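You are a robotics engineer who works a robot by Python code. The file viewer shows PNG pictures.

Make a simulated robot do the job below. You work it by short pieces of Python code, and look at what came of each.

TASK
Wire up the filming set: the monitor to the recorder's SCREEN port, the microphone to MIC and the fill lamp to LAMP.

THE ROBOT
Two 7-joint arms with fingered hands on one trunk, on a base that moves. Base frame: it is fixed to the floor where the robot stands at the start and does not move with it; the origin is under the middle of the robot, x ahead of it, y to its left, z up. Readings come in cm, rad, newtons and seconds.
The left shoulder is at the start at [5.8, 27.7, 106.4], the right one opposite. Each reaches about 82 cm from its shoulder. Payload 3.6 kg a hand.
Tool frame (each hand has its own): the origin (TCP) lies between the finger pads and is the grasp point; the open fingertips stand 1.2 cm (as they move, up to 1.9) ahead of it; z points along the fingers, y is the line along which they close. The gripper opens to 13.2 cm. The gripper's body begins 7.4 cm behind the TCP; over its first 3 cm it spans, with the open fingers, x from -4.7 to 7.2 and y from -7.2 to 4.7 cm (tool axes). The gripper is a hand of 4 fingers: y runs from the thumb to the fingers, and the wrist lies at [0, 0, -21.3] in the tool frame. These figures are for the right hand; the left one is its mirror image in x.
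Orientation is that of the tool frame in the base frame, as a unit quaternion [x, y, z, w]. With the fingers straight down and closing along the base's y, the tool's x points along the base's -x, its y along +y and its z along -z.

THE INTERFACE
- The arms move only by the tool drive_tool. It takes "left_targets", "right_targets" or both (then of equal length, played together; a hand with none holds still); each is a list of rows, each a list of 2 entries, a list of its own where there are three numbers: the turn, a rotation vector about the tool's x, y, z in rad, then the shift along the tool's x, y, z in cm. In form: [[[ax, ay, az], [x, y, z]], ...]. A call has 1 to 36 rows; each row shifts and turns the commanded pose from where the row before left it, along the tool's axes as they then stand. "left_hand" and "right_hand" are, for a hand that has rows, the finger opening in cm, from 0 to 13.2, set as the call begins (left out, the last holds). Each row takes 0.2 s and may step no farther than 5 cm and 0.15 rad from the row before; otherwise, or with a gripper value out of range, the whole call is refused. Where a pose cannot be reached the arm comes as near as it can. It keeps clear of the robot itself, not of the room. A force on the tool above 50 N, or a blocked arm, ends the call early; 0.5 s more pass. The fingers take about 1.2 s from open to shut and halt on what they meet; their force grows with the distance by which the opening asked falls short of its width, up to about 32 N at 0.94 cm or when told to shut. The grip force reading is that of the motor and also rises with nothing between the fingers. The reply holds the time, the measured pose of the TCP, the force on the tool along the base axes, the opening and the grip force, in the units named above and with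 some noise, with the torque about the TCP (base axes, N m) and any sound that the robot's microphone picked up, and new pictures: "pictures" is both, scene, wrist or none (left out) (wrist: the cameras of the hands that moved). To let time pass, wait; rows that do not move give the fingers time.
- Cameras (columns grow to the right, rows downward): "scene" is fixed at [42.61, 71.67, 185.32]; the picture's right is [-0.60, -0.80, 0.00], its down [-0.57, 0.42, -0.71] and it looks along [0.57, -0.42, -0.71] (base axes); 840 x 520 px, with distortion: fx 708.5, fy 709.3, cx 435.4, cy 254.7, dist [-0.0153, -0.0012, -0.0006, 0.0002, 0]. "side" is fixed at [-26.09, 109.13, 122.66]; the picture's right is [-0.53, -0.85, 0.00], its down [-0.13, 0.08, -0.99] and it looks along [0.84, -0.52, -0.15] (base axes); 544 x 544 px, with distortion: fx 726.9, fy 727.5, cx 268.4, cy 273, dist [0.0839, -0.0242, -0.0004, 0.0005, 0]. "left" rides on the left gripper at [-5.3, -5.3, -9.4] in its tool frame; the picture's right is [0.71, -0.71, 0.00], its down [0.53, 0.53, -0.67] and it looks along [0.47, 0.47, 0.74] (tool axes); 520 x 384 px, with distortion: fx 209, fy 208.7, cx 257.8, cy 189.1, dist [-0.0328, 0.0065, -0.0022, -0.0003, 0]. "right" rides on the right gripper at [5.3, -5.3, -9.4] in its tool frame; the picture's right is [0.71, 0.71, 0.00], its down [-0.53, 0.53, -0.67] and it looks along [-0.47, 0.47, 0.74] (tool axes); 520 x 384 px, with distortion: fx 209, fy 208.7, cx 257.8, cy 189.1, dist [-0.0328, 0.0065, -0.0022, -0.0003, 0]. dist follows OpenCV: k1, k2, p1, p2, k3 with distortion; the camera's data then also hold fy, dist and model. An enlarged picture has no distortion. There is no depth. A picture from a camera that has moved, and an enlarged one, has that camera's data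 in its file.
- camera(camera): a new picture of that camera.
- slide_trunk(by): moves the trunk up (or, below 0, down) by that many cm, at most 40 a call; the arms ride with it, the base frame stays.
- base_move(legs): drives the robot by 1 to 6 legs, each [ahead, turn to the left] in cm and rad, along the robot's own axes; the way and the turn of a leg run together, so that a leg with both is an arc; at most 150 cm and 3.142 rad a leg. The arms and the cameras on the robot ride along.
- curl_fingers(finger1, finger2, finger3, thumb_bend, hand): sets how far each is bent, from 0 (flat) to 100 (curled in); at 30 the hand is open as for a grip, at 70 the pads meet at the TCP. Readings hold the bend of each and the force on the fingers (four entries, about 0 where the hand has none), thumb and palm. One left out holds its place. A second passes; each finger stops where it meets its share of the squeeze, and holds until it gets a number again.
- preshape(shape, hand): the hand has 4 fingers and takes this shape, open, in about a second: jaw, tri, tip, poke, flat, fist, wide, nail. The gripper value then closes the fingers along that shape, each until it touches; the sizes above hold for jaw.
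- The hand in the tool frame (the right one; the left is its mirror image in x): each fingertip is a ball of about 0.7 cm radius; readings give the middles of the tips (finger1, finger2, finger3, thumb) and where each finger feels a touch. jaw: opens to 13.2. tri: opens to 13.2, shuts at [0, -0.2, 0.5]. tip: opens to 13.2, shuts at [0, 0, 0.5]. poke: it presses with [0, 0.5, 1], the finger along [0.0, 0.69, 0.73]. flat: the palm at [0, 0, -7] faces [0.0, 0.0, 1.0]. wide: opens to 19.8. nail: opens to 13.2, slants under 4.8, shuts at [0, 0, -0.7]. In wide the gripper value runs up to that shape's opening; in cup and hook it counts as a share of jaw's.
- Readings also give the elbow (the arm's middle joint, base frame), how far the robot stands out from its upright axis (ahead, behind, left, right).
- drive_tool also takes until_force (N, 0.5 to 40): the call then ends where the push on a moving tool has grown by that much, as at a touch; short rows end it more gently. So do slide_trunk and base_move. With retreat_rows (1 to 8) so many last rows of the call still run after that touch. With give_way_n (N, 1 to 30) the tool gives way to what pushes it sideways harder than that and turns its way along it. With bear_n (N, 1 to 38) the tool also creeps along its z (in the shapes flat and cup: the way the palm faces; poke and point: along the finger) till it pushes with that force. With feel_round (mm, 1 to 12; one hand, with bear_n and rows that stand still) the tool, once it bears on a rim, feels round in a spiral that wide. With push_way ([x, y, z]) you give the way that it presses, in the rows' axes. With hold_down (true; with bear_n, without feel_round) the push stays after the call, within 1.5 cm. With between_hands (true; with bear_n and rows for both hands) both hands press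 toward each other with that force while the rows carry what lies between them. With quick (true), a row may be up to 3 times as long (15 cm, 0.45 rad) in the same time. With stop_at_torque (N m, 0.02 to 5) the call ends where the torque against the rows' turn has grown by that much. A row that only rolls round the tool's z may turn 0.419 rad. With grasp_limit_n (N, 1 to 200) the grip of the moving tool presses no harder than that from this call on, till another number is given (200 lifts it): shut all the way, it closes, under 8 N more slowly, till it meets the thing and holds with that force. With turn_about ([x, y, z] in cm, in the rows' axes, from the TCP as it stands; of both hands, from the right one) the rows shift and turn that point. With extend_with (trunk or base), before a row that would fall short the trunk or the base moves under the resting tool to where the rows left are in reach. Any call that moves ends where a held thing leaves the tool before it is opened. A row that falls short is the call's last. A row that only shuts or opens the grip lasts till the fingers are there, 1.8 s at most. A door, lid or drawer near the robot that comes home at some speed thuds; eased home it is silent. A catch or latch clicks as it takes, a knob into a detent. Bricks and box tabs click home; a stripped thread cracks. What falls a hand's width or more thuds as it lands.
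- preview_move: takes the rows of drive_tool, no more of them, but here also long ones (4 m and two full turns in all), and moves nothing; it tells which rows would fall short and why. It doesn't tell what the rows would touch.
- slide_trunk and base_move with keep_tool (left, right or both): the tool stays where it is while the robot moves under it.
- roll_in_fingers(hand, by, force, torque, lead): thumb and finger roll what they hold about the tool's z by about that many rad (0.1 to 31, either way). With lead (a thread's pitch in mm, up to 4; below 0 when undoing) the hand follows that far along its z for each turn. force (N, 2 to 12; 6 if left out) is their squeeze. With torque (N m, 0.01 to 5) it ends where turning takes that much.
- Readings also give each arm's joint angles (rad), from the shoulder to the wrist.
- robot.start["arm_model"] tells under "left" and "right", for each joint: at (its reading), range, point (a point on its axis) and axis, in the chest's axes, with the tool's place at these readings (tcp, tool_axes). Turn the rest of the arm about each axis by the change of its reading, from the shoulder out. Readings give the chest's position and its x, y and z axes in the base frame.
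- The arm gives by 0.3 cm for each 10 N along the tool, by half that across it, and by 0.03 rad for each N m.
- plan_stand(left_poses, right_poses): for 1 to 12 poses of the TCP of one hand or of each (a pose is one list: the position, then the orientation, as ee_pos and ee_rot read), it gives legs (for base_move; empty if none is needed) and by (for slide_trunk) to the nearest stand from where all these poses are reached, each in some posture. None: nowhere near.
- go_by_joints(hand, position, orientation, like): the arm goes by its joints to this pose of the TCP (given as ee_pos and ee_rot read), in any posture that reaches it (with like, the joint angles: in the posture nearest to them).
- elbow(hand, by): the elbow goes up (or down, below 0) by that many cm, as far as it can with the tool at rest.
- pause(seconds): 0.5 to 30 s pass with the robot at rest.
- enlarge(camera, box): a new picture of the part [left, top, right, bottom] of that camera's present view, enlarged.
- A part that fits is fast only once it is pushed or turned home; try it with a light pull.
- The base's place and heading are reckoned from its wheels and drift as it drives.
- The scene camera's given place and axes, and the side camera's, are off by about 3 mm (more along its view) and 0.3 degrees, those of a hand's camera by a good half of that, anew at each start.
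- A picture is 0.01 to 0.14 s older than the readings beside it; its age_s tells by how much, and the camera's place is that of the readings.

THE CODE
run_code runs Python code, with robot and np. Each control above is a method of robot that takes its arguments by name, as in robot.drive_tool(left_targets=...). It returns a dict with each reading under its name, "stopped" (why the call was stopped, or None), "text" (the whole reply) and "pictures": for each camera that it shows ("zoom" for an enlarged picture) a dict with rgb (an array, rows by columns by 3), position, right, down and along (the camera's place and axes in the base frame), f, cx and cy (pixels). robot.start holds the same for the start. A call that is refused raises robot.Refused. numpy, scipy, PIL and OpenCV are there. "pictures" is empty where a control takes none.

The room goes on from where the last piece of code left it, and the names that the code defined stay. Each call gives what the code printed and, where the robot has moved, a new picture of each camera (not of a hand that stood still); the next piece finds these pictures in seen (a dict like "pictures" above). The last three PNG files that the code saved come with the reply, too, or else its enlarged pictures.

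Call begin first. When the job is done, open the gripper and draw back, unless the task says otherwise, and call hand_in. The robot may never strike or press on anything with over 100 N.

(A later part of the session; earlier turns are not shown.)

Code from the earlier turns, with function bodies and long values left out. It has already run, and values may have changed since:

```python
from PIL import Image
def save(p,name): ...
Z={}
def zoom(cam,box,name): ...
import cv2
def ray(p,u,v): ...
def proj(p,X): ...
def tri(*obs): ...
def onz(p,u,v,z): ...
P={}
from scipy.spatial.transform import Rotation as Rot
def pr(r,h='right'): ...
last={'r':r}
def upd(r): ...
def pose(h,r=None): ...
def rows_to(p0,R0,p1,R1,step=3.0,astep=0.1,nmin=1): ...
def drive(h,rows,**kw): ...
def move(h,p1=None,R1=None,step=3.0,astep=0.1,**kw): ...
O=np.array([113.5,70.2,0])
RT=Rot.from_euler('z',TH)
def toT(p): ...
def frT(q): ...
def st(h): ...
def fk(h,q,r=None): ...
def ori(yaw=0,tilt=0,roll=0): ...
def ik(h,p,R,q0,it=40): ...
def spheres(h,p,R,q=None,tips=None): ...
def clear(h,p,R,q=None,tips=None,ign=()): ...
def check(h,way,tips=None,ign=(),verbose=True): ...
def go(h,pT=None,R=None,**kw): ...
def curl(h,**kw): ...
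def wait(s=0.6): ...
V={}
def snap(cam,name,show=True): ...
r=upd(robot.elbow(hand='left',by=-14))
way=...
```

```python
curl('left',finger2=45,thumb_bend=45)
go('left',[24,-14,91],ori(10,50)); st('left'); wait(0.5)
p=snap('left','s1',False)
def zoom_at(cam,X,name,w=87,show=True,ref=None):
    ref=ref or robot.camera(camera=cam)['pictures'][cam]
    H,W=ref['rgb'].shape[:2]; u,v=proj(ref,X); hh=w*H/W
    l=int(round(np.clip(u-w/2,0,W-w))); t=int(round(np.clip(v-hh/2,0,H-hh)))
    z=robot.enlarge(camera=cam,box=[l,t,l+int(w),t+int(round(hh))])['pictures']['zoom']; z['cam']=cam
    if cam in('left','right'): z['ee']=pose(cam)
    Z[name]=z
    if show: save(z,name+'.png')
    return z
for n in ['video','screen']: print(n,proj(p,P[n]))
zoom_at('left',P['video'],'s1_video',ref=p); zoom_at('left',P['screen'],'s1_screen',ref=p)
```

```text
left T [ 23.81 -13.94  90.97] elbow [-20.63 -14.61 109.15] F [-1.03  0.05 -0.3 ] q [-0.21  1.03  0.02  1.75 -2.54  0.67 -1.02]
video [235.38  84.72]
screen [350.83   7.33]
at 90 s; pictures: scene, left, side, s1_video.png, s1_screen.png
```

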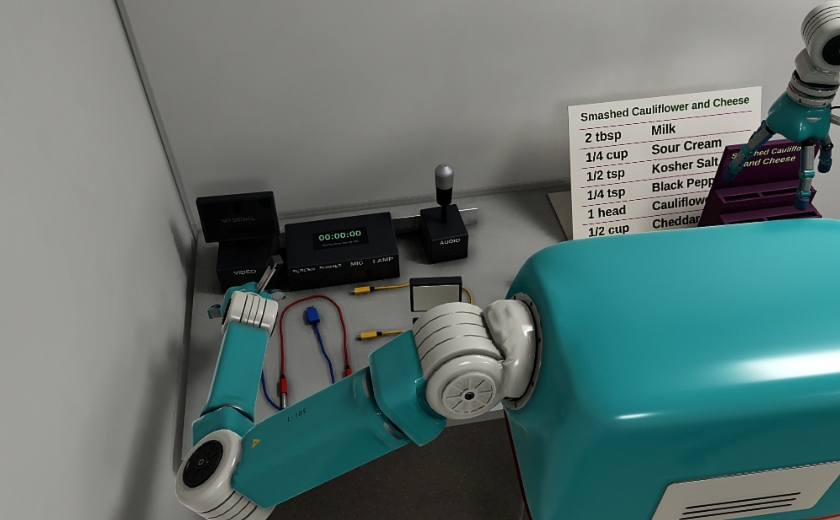

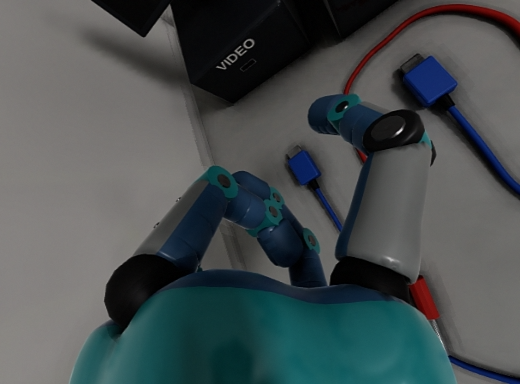

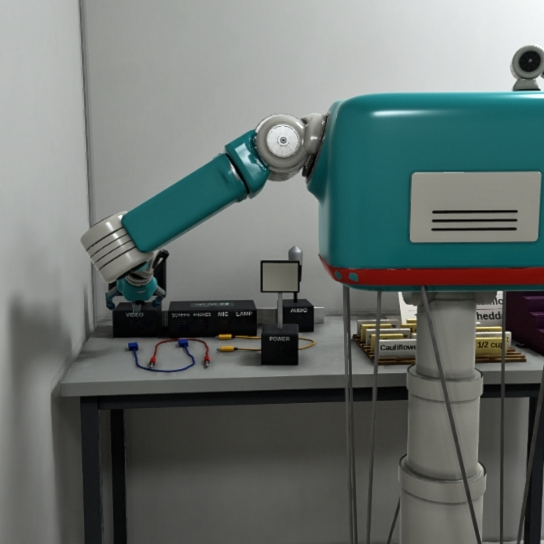

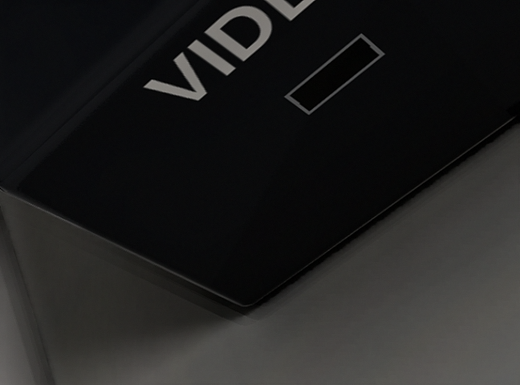

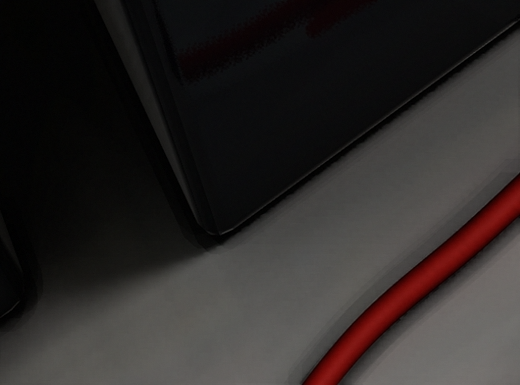

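```python
print('video',toT(onz('s1_video',334.5,74,84.0)),toT(P['video']))
print('recBL',toT(onz('s1_screen',218,238,80.1)),toT(P['recBL']))
s0=V['s0']
print('r1tip',toT(onz(s0,318,213,80.7)),toT(P['r1tip']))
print('y1tip',toT(onz(s0,294,14,80.7)),toT(P['y1tip']))
print('y2tip',toT(onz(s0,348,89,80.7)),toT(P['y2tip']))
X,e=tri((s0,222,140),(V['s1'],294,150)); print('blue tip',toT(X),e)
X,e=tri(('a1',96,364),('a3',101,288)); print('blue tip',toT(X),e)
```

```text
video [ 36.38 -13.17  84.  ] [ 35.5  -11.17  84.11]
recBL [ 34.82 -21.38  80.1 ] [ 34.03 -19.33  80.37]
r1tip [  7.74 -18.35  80.7 ] [  6.77 -16.92  80.73]
y1tip [ 31.99 -32.31  80.7 ] [ 31.71 -30.74  80.71]
y2tip [ 20.53 -32.21  80.7 ] [ 20.14 -30.7   80.7 ]
blue tip [ 27.39 -13.22  80.71] [0.1, 0.1]
blue tip [ 26.87 -11.27  80.86] [0.45, 0.45]
at 90 s; pictures: none, as the robot has not moved
```

```python
PT={k:toT(v) for k,v in P.items()}
O_fix,RT_fix=O.copy(),RT
anchor=frT([34.82,-21.38,0])
TH=-0.462-0.018; RT=Rot.from_euler('z',TH); O=anchor-RT.apply([34.03,-19.33,0])
st('left')
OBS=[]
def survey(name,ports,w=87):
    p=snap('left',name,False); ims=[]
    for n in ports:
        u,v=proj(p,frT(PT[n]))
        if 8<u<512 and 8<v<376:
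            z=zoom_at('left',frT(PT[n]),name+'_'+n,w=w,show=False,ref=p); OBS.append((name,n)); ims.append(z['rgb'][:384,:520])
        else: print('out',name,n,u,v)
    return p,ims
def sheet(ims,name,cols=3):
    ims=[np.asarray(i) for i in ims]; H=max(i.shape[0] for i in ims);W=max(i.shape[1] for i in ims)
    rows=(len(ims)+cols-1)//cols; out=np.zeros((rows*H,min(cols,len(ims))*W,3),np.uint8)
    for k,i in enumerate(ims): out[(k//cols)*H:(k//cols)*H+i.shape[0],(k%cols)*W:(k%cols)*W+i.shape[1]]=i
    Image.fromarray(out).save(name+'.png')
OBS.append(('s1','video'))
way=[([28,-17,88],ori(0,55)),([28,-24,88],ori(0,55)),([28,-27,88],ori(-20,50)),([29,-33,89],ori(-30,42))]
check('left',way)
```

```text
left T [ 22.86 -12.12  91.  ] elbow [-21.95 -13.61 109.14] F [-0.07 -0.94  0.5 ] q [-0.21  1.03  0.02  1.75 -2.54  0.67 -1.02]
[ 28. -17.  88.] clear (5.0, 'tip3', 'rec') ikerr 0.0 elbow [-17.41 -14.97 107.41] q [-0.04  0.99 -0.19  1.58 -2.48  0.44 -1.2 ]
[ 28. -24.  88.] clear (4.9, 'tip1', 'rec') ikerr 0.0 elbow [-17.71 -18.48 103.15] q [-0.04  0.8  -0.14  1.73 -2.73  0.63 -1.11]
[ 28. -27.  88.] clear (3.3, 'tip1', 'rec') ikerr 0.0 elbow [-13.49 -13.43 111.17] q [ 0.13  1.13 -0.49  1.66 -2.14  0.41 -1.47]
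[ 29. -33.  89.] clear (2.0, 'tip1', 'rec') ikerr 0.0 elbow [ -8.87 -14.41 112.25] q [ 0.34  1.13 -0.63  1.67 -2.01  0.62 -1.58]
at 90 s; pictures: none, as the robot has not moved
```

```python
allims=[];fulls=[]
for i,(p_,R_) in enumerate(way):
    go('left',p_,R_); wait(0.6); st('left')
    p,ims=survey('s%d'%(i+2),['video','screen','phones','mic','lamp']); allims+=ims; fulls.append(p['rgb'])
print(OBS)
sheet(fulls,'fulls',2); sheet(allims,'zooms',4)
```

```text
left T [ 28.19 -16.94  88.  ] elbow [-17.34 -15.15 107.38] F [ 0.17  0.32 -0.3 ] q [-0.04  0.99 -0.18  1.58 -2.48  0.43 -1.2 ]
out s2 phones 383.4410939402345 7.205677277738829
out s2 mic 489.13469929132924 -93.57666826826656
out s2 lamp 775.8706253630255 -386.5184120776869
left T [ 27.85 -24.01  88.17] elbow [-17.98 -18.57 103.14] F [0.04 0.13 0.6 ] q [-0.04  0.81 -0.14  1.74 -2.73  0.64 -1.1 ]
out s3 lamp 439.9062864609349 -55.96733887671286
left T [ 28.13 -26.92  87.98] elbow [-13.69 -13.66 110.94] F [-0.31 -0.27  0.4 ] q [ 0.12  1.12 -0.47  1.66 -2.1   0.42 -1.51]
out s4 lamp 311.3566354431703 -4.674866642286986
left T [ 28.98 -33.02  89.01] elbow [ -9.26 -14.59 111.75] F [-0.31 -0.05 -0.4 ] q [ 0.32  1.11 -0.59  1.68 -2.02  0.65 -1.59]
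[('s1', 'video'), ('s2', 'video'), ('s2', 'screen'), ('s3', 'video'), ('s3', 'screen'), ('s3', 'phones'), ('s3', 'mic'), ('s4', 'video'), ('s4', 'screen'), ('s4', 'phones'), ('s4', 'mic'), ('s5', 'video'), ('s5', 'screen'), ('s5', 'phones'), ('s5', 'mic'), ('s5', 'lamp')]
at 96 s; pictures: scene, left, side, fulls.png
```

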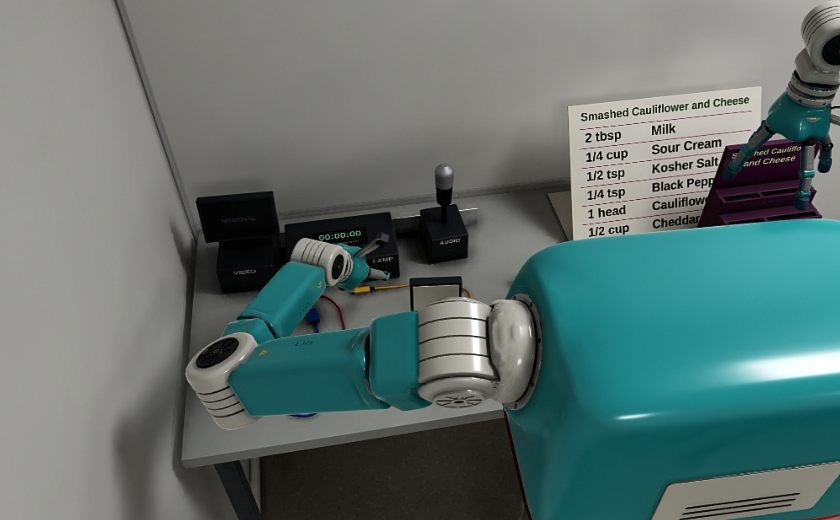

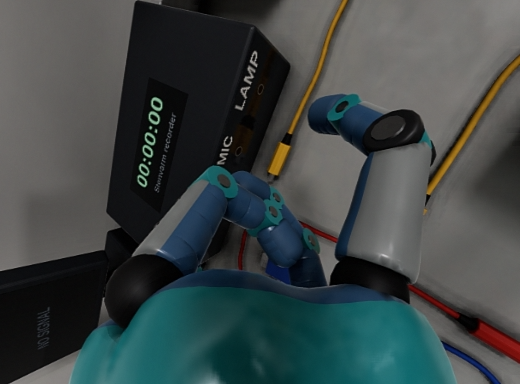

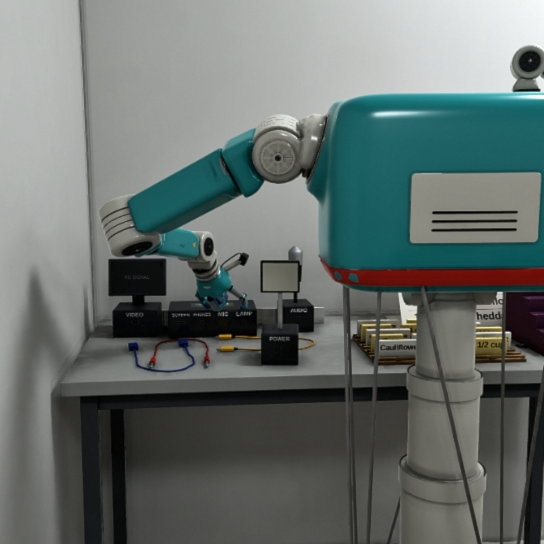

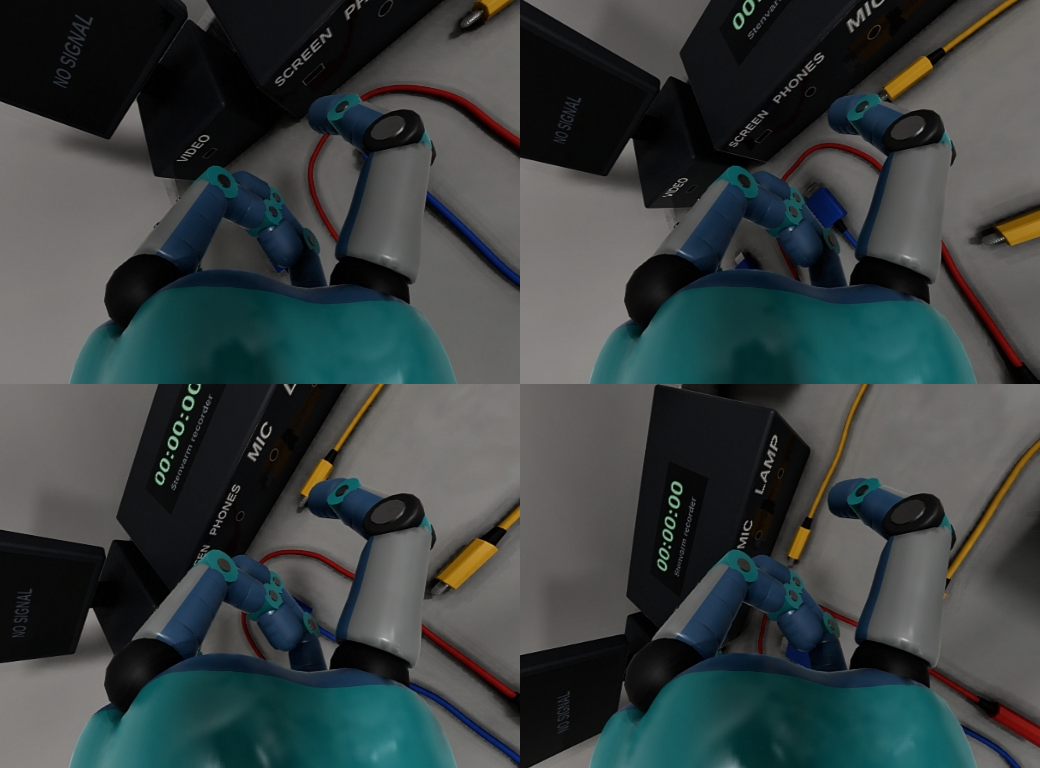

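View /workdir/runs/start0/zooms.png

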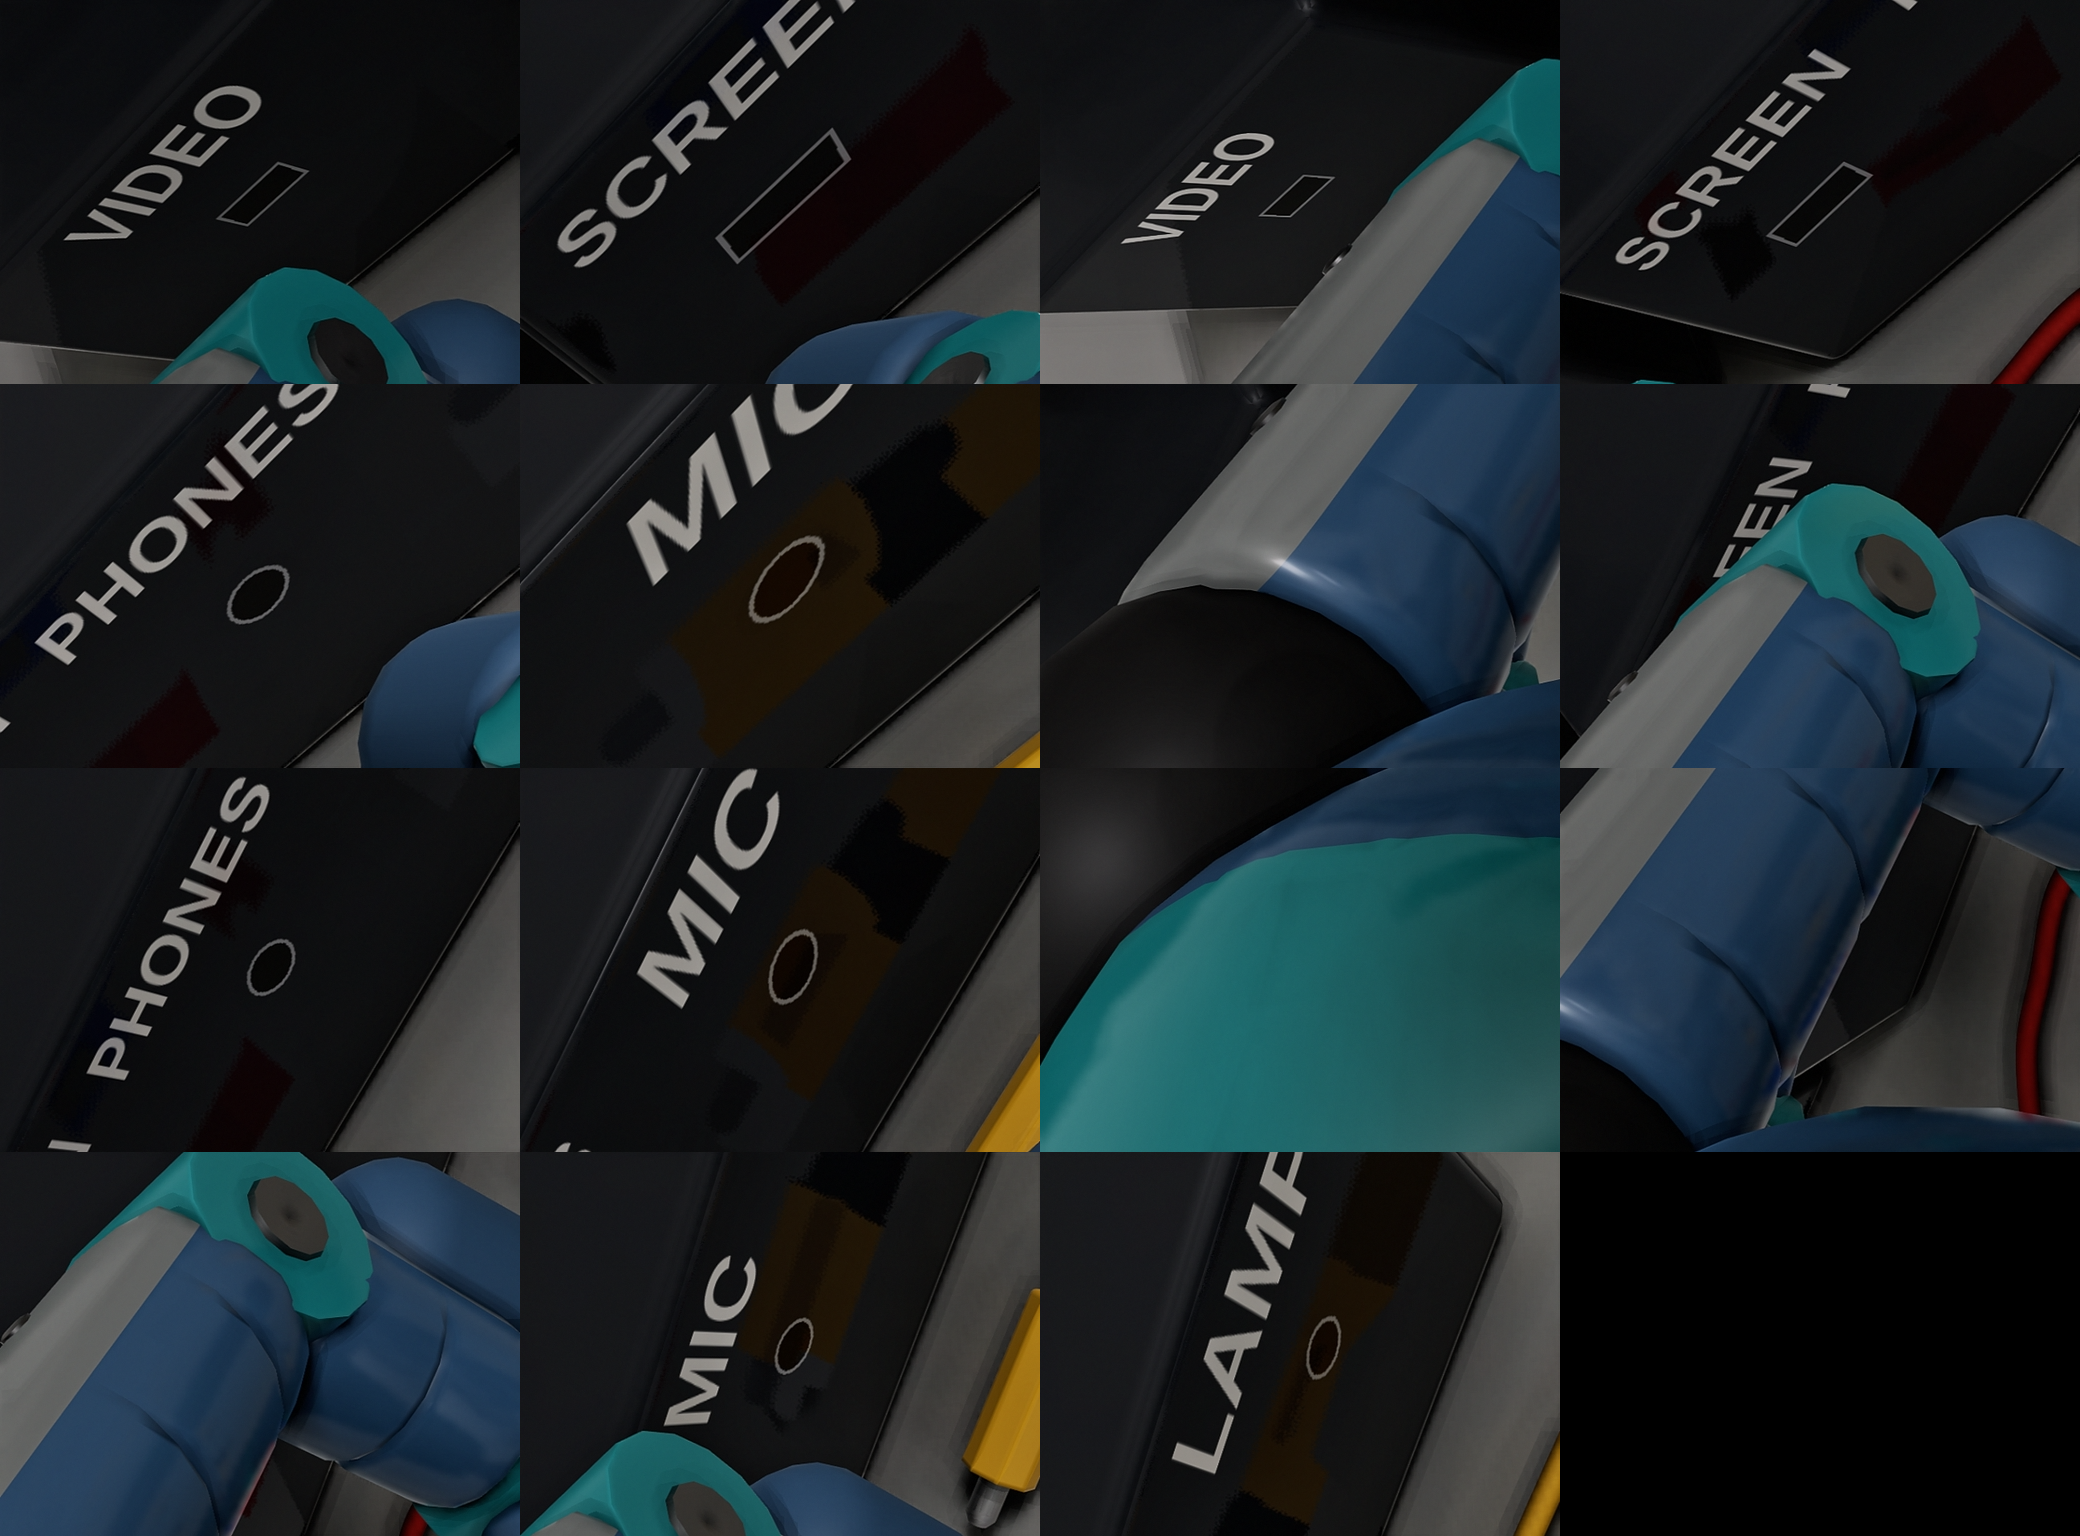

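```python
def ring(z,guess=None,rad=90,thr=None):
    g=cv2.GaussianBlur(np.asarray(z['rgb']).astype(np.float32)[:,:,2],(0,0),0.8)
    H,W=g.shape; guess=np.array(guess if guess is not None else (W/2,H/2)); best=None
    for t in ([thr] if thr else [55,48,40,34,28]):
        m=(g>t).astype(np.uint8); cs,hi=cv2.findContours(m,cv2.RETR_CCOMP,cv2.CHAIN_APPROX_NONE)
        for c,h_ in zip(cs,hi[0] if hi is not None else []):
            if h_[3]<0 or cv2.contourArea(c)<120: continue
            M=cv2.moments(cs[h_[3]]); ce=np.array([M['m10']/M['m00'],M['m01']/M['m00']]); d=np.linalg.norm(ce-guess)
            if d<rad and cv2.contourArea(c)>0.45*M['m00'] and (best is None or d<best[0]): best=(d,ce,cs[h_[3]][:,0,:],c[:,0,:])
        if best: break
    return best
DET={}
for s,n in OBS:
    z=Z[s+'_'+n]; b=ring(z,proj(z,frT(PT[n])),rad=70)
    if b: DET[(s,n)]=b; print(s,n,b[1],round(b[0],1))
for n in ['video','screen','phones','mic']:
    ob=[(Z[s+'_'+m],*DET[(s,m)][1]) for (s,m) in DET if m==n]
    X,e=tri(*ob); print(n,toT(X),e,PT[n])
print(Z['s2_video']['position'],V['s2']['position'],Z['s2_screen']['position'])
```

```text
s1 video [334.66  73.96] 9.0
s2 video [262.32 193.89] 2.0
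s2 screen [263.84 196.26] 8.0
s3 video [256.41 195.81] 6.7
s3 screen [259.46 204.16] 11.8
s3 phones [257.66 210.07] 16.4
s3 mic [266.21 195.  ] 20.1
s4 phones [270.62 199.08] 9.9
s4 mic [272.67 198.5 ] 14.4
s5 mic [273.6  193.96] 13.3
s5 lamp [283.22 195.24] 21.7
video [ 35.36 -11.18  84.18] [0.06, 0.06, 0.04] [ 35.5  -11.17  84.11]
screen [ 33.68 -22.43  84.35] [0.02, 0.02] [ 34.01 -22.4   84.09]
phones [ 34.83 -27.33  82.81] [0.03, 0.03] [ 34.04 -27.58  84.07]
mic [ 33.97 -32.79  83.89] [0.04, 0.05, 0.01] [ 34.09 -32.77  84.05]
[124.52  37.72  97.77] [124.52  37.72  97.77] [124.52  37.72  97.77]
at 96 s; pictures: none, as the robot has not moved
```

```python
from matplotlib.path import Path as MPath
```

```text
Traceback (most recent call last):
  File "code21", line 2, in <module>
    from matplotlib.path import Path as MPath
ModuleNotFoundError: No module named 'matplotlib'
at 96 s; pictures: none, as the robot has not moved
```

```python
VIS=np.array([(15,15),(505,15),(505,100),(440,95),(400,95),(350,80),(298,95),(295,150),(270,160),(225,152),(188,160),(90,255),(15,300)],np.float32)
def camtool(h):
    p=V['s2'] if h=='left' else None
    pe,Re=p['ee']; return Re.inv().apply(np.array(p['position'])-pe), np.array([Re.inv().apply(p[k]) for k in('right','down','along')])
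print(camtool('left'))
CT={'left':(np.array([-5.3,-5.3,-9.4]),camtool('left')[1])}
CT['right']=(np.array([5.3,-5.3,-9.4]),CT['left'][1]*np.array([-1,1,1])*np.array([[-1],[1],[1]]))
def vcam(h,p,R):
    c,A=CT[h]; return dict(position=p+R.apply(c),right=R.apply(A[0]),down=R.apply(A[1]),along=R.apply(A[2]),f=209.,cx=257.8,cy=189.1)
def visible(h,p,R,XT,nrm=(-1,0,0)):
    c=vcam(h,p,R); X=frT(XT); d=X-c['position']
    if d@c['along']<3: return False
    if -(d/np.linalg.norm(d))@RT.apply(nrm)<0.3: return False
    u,v=proj(c,X)
    if h=='right': u=520-u
    return cv2.pointPolygonTest(VIS,(float(u),float(v)),False)>0
rng=np.random.default_rng(0); cands=[]
q0=last['r']['left_joint angles']
for k in range(6000):
    pT=rng.uniform([20,-42,85],[32,-8,96]); y,t,ro=rng.uniform([-70,25,-25],[55,70,25]); R=ori(y,t,ro); p=frT(pT)
    vs=[n for n in['video','screen','phones','mic','lamp','audio'] if visible('left',p,R,PT[n])]
    if len(vs)<3: continue
    if clear('left',p,R)[0][0]<3: continue
    cands.append((pT,(y,t,ro),vs))
print(len(cands))
for c in cands[:60]: print(c[0],np.round(c[1]),c[2],toT(vcam('left',frT(c[0]),ori(*c[1]))['position']))
```

```text
(array([-5.43, -5.35, -9.33]), array([[ 0.71, -0.71, -0.  ],
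       [ 0.53,  0.53, -0.67],
       [ 0.47,  0.47,  0.74]]))
688
[ 24.13 -27.37  95.63] [  0.  37. -13.] ['video', 'screen', 'phones', 'mic', 'lamp'] [ 22.79 -30.15 107.25]
[ 26.93 -21.52  95.59] [-61.  47.  12.] ['phones', 'mic', 'lamp'] [ 18.88 -22.16 104.49]
[ 28.08 -31.19  92.82] [-12.  48.  14.] ['phones', 'mic', 'lamp'] [ 23.1  -37.96 101.41]
[ 28.6  -20.03  91.72] [-61.  36.   4.] ['screen', 'phones', 'mic'] [ 22.77 -21.86 102.08]
[ 22.08 -22.06  95.54] [20. 69.  4.] ['video', 'phones', 'mic'] [ 17.53 -29.86 103.48]
[ 22.38 -20.37  93.68] [  6.  34. -19.] ['video', 'screen', 'phones'] [ 21.74 -21.92 105.58]
[ 24.33 -22.39  90.81] [-26.  54.   9.] ['screen', 'phones', 'mic'] [ 17.42 -26.55  99.72]
[ 26.7  -28.83  91.86] [  4.  40. -10.] ['video', 'screen', 'phones', 'mic', 'lamp'] [ 24.9  -32.38 103.21]
[ 23.37 -17.16  91.25] [42. 45. -5.] ['video', 'screen', 'phones'] [ 24.21 -22.4  102.03]
[ 24.5  -25.91  87.38] [-26.  35. -11.] ['screen', 'phones', 'mic'] [ 22.18 -28.32  98.93]
[ 21.02 -22.22  93.1 ] [ 29.  51. -18.] ['video', 'screen', 'phones', 'mic', 'lamp'] [ 18.4  -25.83 104.26]
[ 21.   -31.02  95.2 ] [-11.  65.  -2.] ['phones', 'mic', 'lamp'] [ 13.85 -34.72 104.13]
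[ 21.43 -27.48  91.86] [-23.  57. -13.] ['phones', 'mic', 'lamp'] [ 15.7  -28.25 102.4 ]
[ 26.31 -26.21  87.45] [ 25.  30. -13.] ['video', 'screen', 'phones', 'mic'] [ 27.34 -28.84  99.14]
[ 23.79 -29.19  90.44] [-11.  62. -16.] ['video', 'phones', 'mic', 'lamp'] [ 17.61 -30.57 100.65]
[ 21.   -19.63  92.88] [-23.  35.  -5.] ['video', 'screen', 'phones'] [ 18.36 -23.31 104.02]
[ 23.33 -17.99  91.  ] [-15.  55. -24.] ['video', 'screen', 'phones', 'mic'] [ 18.69 -17.58 102.09]
[ 25.95 -27.18  91.62] [ 36.  38. -12.] ['video', 'screen', 'phones', 'mic', 'lamp'] [ 26.44 -30.6  103.14]
[ 20.59 -32.94  85.73] [-65.  50. -16.] ['mic', 'lamp', 'audio'] [ 16.87 -30.53  96.9 ]
[ 30.4  -24.36  93.18] [-36.  35.  17.] ['screen', 'phones', 'mic'] [ 24.68 -30.42 101.85]
[ 23.87 -25.56  86.18] [  1.  29. -18.] ['video', 'screen', 'phones'] [ 23.91 -27.28  98.08]
[ 24.65 -16.33  92.58] [16. 60. -5.] ['video', 'screen', 'phones'] [ 20.62 -22.1  102.33]
[ 23.69 -29.28  92.65] [-30.  49.   8.] ['phones', 'mic', 'lamp'] [ 17.26 -33.15 102.04]
[ 27.89 -21.35  85.35] [-8. 40. -8.] ['video', 'screen', 'phones'] [ 25.43 -24.9   96.57]
[ 27.51 -23.24  89.28] [22. 67. -5.] ['video', 'screen', 'mic'] [ 23.04 -29.87  98.25]
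[ 20.06 -28.09  89.78] [ -3.  56. -17.] ['video', 'screen', 'phones', 'mic', 'lamp'] [ 15.17 -29.99 100.6 ]
[ 23.56 -17.34  92.56] [45. 59. -6.] ['video', 'screen', 'phones'] [ 22.87 -24.24 102.38]
[ 20.58 -19.68  85.13] [-63.  26.   4.] ['screen', 'phones', 'mic'] [ 15.51 -22.92  95.54]
[ 21.43 -29.19  90.59] [ 12.  40. -13.] ['video', 'screen', 'phones', 'mic'] [ 20.03 -32.4  102.09]
[ 26.39 -26.11  93.2 ] [-13.  53. -25.] ['phones', 'mic', 'lamp'] [ 21.94 -25.79 104.36]
[ 21.01 -21.39  92.38] [-30.  66. -17.] ['screen', 'phones', 'mic', 'lamp'] [ 14.16 -20.34 102.21]
[ 23.94 -25.74  85.3 ] [-52.  62.   9.] ['phones', 'mic', 'lamp'] [ 15.17 -25.35  93.51]
[ 21.33 -27.74  89.36] [-7. 36. -9.] ['video', 'screen', 'phones'] [ 19.59 -31.16 100.76]
[ 24.23 -35.73  85.5 ] [-29.  28. -16.] ['phones', 'mic', 'lamp'] [ 23.48 -37.7   97.33]
[ 24.03 -10.    91.66] [ 39.  29. -23.] ['video', 'screen', 'phones'] [ 24.44 -10.51 103.66]
[ 21.89 -28.55  90.48] [-8. 62. -0.] ['screen', 'phones', 'mic', 'lamp'] [ 15.43 -32.98  99.6 ]
[ 23.63 -32.9   88.38] [-11.  37. -23.] ['screen', 'phones', 'mic', 'lamp'] [ 22.14 -33.22 100.31]
[ 22.39 -22.34  87.98] [-29.  37. -20.] ['video', 'screen', 'phones'] [ 20.59 -22.82  99.85]
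[ 21.88 -26.12  94.98] [ 18.  41. -16.] ['video', 'screen', 'phones', 'mic', 'lamp'] [ 20.5  -28.95 106.58]
[ 28.46 -23.57  92.92] [-64.  33.  -9.] ['phones', 'mic', 'lamp'] [ 24.99 -24.54 104.39]
[ 25.6  -22.64  91.18] [-2. 50. -4.] ['screen', 'phones', 'mic'] [ 21.55 -27.05 101.61]
[ 23.35 -24.38  86.34] [ 24.  68. -22.] ['video', 'screen', 'phones', 'mic', 'lamp'] [ 17.88 -28.63  96.17]
[ 20.93 -20.76  94.86] [-24.  41. -12.] ['video', 'screen', 'phones', 'mic'] [ 17.79 -22.65 106.31]
[ 22.38 -30.06  86.82] [  2.  42. -23.] ['screen', 'phones', 'mic'] [ 20.06 -30.88  98.59]
[ 20.37 -29.1   94.54] [-53.  25.  -1.] ['phones', 'mic', 'lamp'] [ 16.74 -32.81 105.38]
[ 21.31 -22.82  87.02] [-33.  64.   0.] ['screen', 'phones', 'mic'] [ 13.31 -23.96  95.93]
[ 24.64 -28.13  89.69] [-29.  59.   1.] ['phones', 'mic', 'lamp'] [ 17.26 -30.36  98.92]
[ 21.48 -24.98  90.12] [-15.  42.   9.] ['video', 'screen', 'phones'] [ 17.47 -31.09  99.67]
[ 23.55 -20.46  92.92] [-19.  68.   9.] ['screen', 'phones', 'mic'] [ 15.07 -24.53 100.41]
[ 25.64 -29.73  92.84] [ 32.  31. -23.] ['video', 'screen', 'phones', 'mic', 'lamp', 'audio'] [ 25.73 -30.47 104.84]
[ 20.79 -21.01  93.96] [-25.  45. -10.] ['video', 'screen', 'phones', 'mic'] [ 16.67 -22.91 105.09]
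[ 20.22 -27.23  95.14] [-59.  41.  20.] ['phones', 'mic', 'lamp'] [ 11.68 -29.82 103.19]
[ 20.17 -14.24  91.81] [  6.  63. -14.] ['video', 'screen', 'phones'] [ 14.58 -17.7  101.88]
[ 24.02 -20.01  93.53] [-52.  29. -13.] ['screen', 'phones', 'mic'] [ 21.94 -21.76 105.24]
[ 21.8  -26.31  90.14] [ 8. 55. -5.] ['video', 'screen', 'phones', 'mic'] [ 17.73 -31.28 100.31]
[ 25.27 -25.64  91.03] [ 16.  43. -23.] ['video', 'screen', 'phones', 'mic', 'lamp'] [ 23.1  -26.99 102.78]
[ 28.66 -19.21  94.97] [-12.  57. -16.] ['screen', 'mic', 'lamp'] [ 23.25 -20.59 105.62]
[ 30.47 -29.04  92.78] [-49.  31.   7.] ['phones', 'mic', 'lamp'] [ 25.34 -33.08 102.87]
[ 25.16 -23.64  91.78] [-35.  47.  17.] ['screen', 'phones', 'mic'] [ 17.87 -28.41 100.06]
[ 24.4  -26.72  95.88] [-60.  43.  21.] ['phones', 'mic', 'lamp'] [ 15.59 -28.81 103.79]
at 96 s; pictures: none, as the robot has not moved
```

```python
ps=[];qs=[]
for i in range(8):
    r=wait(0.5); ps.append(r['left_ee_pos']); qs.append(r['left_ee_rot'])
print(np.array(ps),np.std(ps,0)); print(np.std(qs,0)*1000)
tour=[([24,-33,87],(-55,45,-16)),([24,-34,87],(-29,28,-16)),([26,-27,91],(30,38,-12)),([24,-24.4,87],(20,58,-20)),([28,-21.4,86.5],(-8,40,-8)),([24,-11,91.5],(35,29,-23)),([23.3,-18,91],(-15,50,-24)),([22,-19.7,86.5],(-55,26,4))]
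way=[(p_,ori(*a)) for p_,a in tour]
check('left',way)
```

```text
[[124.35  25.59  88.89]
 [124.35  25.59  88.89]
 [124.35  25.59  88.89]
 [124.35  25.59  88.89]
 [124.35  25.59  88.89]
 [124.35  25.59  88.89]
 [124.35  25.59  88.89]
 [124.35  25.59  88.89]] [0. 0. 0.]
[0. 0. 0. 0.]
[ 24. -33.  87.] clear (2.4, 'tip1', 'rec') ikerr 0.01 elbow [ -8.7  -15.62 110.29] q [ 0.32  1.05 -0.53  1.34 -1.16  1.   -2.59]
[ 24. -34.  87.] clear (4.3, 'tip3', 'lampb') ikerr 0.0 elbow [ -7.54 -14.09 114.4 ] q [ 0.43  1.19 -0.76  1.62 -1.57  0.81 -1.7 ]
[ 26. -27.  91.] clear (4.5, 'wrist', 'lamph') ikerr 0.01 elbow [-10.7  -14.24 111.36] q [ 0.25  1.12 -0.54  1.94 -2.69  1.12 -0.11]
[ 24.  -24.4  87. ] clear (4.4, 'tip1', 'table') ikerr 4.18 elbow [-23.   -30.12  95.66] q [-0.17  0.32  0.19  1.85 -2.86  0.69 -1.07]
[ 28.  -21.4  86.5] clear (4.5, 'tip1', 'table') ikerr 0.0 elbow [-13.98 -16.64 106.09] q [ 0.09  0.92 -0.12  1.5  -2.04  0.82 -1.63]
[ 24.  -11.   91.5] clear (5.3, 'tip1', 'table') ikerr 0.0 elbow [-17.32 -14.74 107.84] q [-0.04  0.98  0.16  1.56 -2.13  1.02 -0.91]
[ 23.3 -18.   91. ] clear (2.9, 'wrist', 'wall') ikerr 0.0 elbow [-18.79 -16.33 105.46] q [-0.08  0.88  0.21  1.44 -1.49  0.96 -2.09]
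[ 22.  -19.7  86.5] clear (2.9, 'wrist', 'wall') ikerr 0.0 elbow [-13.12 -14.71 109.19] q [ 0.13  1.03 -0.13  1.41 -1.75  1.19 -2.61]
at 100 s; pictures: scene, side
```

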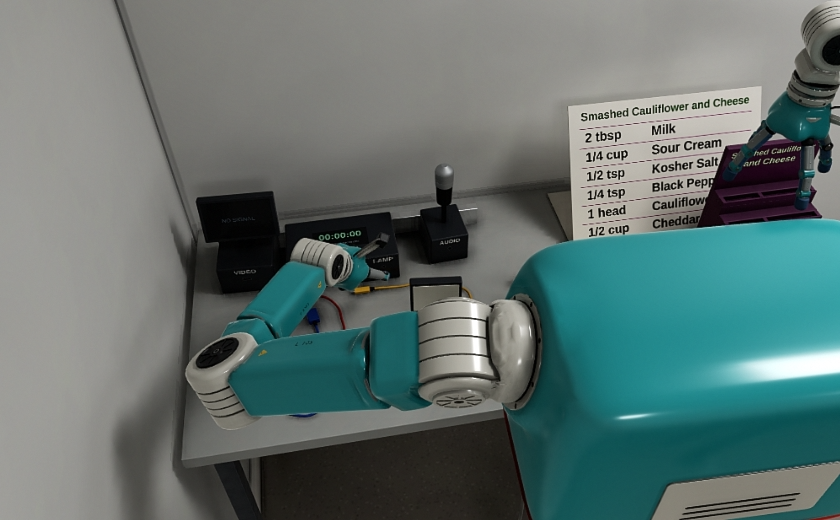

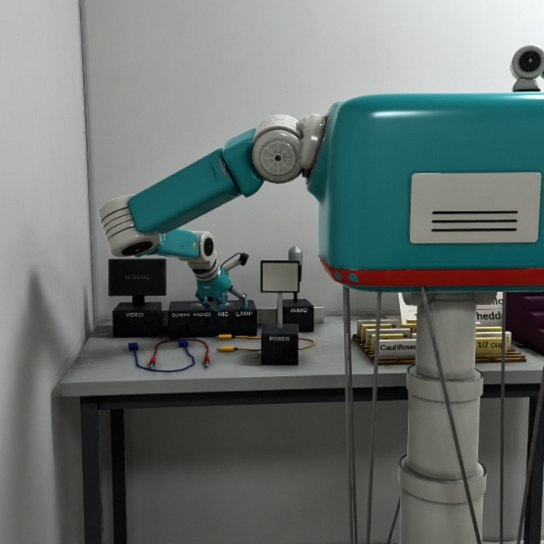

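```python
tour[3]=([24,-24.4,87.5],(12,48,-15)); tour[7]=([23,-22,87],(-50,26,4))
way=[(p_,ori(*a)) for p_,a in tour]
def survey(name,ports,w=87,h='left'):
    p=snap(h,name,False); ims=[]
    for n in ports:
        if visible(h,*pose(h),PT[n]):
            z=zoom_at(h,frT(PT[n]),name+'_'+n,w=w,show=False,ref=p); OBS.append((name,n))
            b=ring(z,proj(z,frT(PT[n])),rad=70); im=np.array(z['rgb'][:384,:520])
            if b: DET[(name,n)]=b; cv2.circle(im,tuple(int(round(x)) for x in b[1]),2,(0,255,0),-1)
            cv2.putText(im,name+' '+n,(5,20),0,0.7,(255,255,0),2); ims.append(cv2.resize(im,(347,256)))
    return p,ims
allims=[]
for i,(p_,R_) in enumerate(way):
    if check('left',[(p_,R_)],verbose=False)<2: print('skip',i); continue
    r=go('left',p_,R_); 
    if r['stopped']: break
    wait(0.6); st('left')
    p,ims=survey('c%d'%i,['video','screen','phones','mic','lamp','audio']); allims+=ims
    pe,Re=p['ee']; print(Re.inv().apply(p['position']-pe), Re.inv().apply(p['along'])*100)
sheet(allims,'zooms',5)
```

```text
left T [ 23.97 -32.84  86.98] elbow [ -8.84 -15.48 110.05] F [0.53 0.5  0.2 ] q [ 0.32  1.04 -0.5   1.34 -1.18  1.02 -2.59]
[-5.3  -5.28 -9.35] [47.43 47.28 74.26]
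left T [ 24.05 -33.9   86.91] elbow [ -7.72 -14.01 114.19] F [-0.77  0.61  0.6 ] q [ 0.41  1.18 -0.72  1.63 -1.6   0.82 -1.68]
[-5.37 -5.44 -9.3 ] [47.19 47.04 74.57]
left T [ 25.93 -27.08  91.03] elbow [-11.37 -14.69 110.31] F [-0.05  0.09  0.7 ] q [ 0.22  1.08 -0.48  1.95 -2.7   1.15 -0.16]
[-5.35 -5.57 -9.27] [47.35 47.31 74.3 ]
left T [ 23.9  -24.43  87.63] elbow [-17.18 -12.68 111.24] F [-0.01  0.89  0.1 ] q [-0.03  1.15 -0.45  1.87 -2.85  0.61 -0.26]
[-5.39 -5.43 -9.23] [47.42 47.31 74.25]
left T [ 28.08 -21.33  86.51] elbow [ -8.24 -12.23 119.86] F [ 0.76 -0.17  0.4 ] q [ 0.54  1.38 -1.13  1.53 -1.78  0.25 -1.23]
[-5.25 -5.38 -9.19] [47.24 47.12 74.48]
left T [ 24.15 -11.08  91.38] elbow [-12.76 -10.36 124.84] F [0.45 0.01 0.4 ] q [ 0.36  1.6  -0.93  1.6  -1.8   0.36 -0.48]
[-5.27 -5.48 -9.38] [47.22 47.14 74.49]
left T [ 23.14 -18.03  91.01] elbow [-17.99 -11.76 113.98] F [ 0.37 -0.49  0.5 ] q [-0.09  1.24 -0.22  1.46 -0.93  0.6  -2.28]
[-5.38 -5.33 -9.27] [47.26 47.36 74.33]
left T [ 23.07 -21.87  87.19] elbow [-10.62 -11.88 116.7 ] F [ 0.13  0.4  -0.7 ] q [ 0.3   1.31 -0.63  1.51 -1.52  0.84 -2.37]
[-5.47 -5.47 -9.09] [47.11 47.45 74.36]
at 121 s; pictures: scene, left, side, zooms.png
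```

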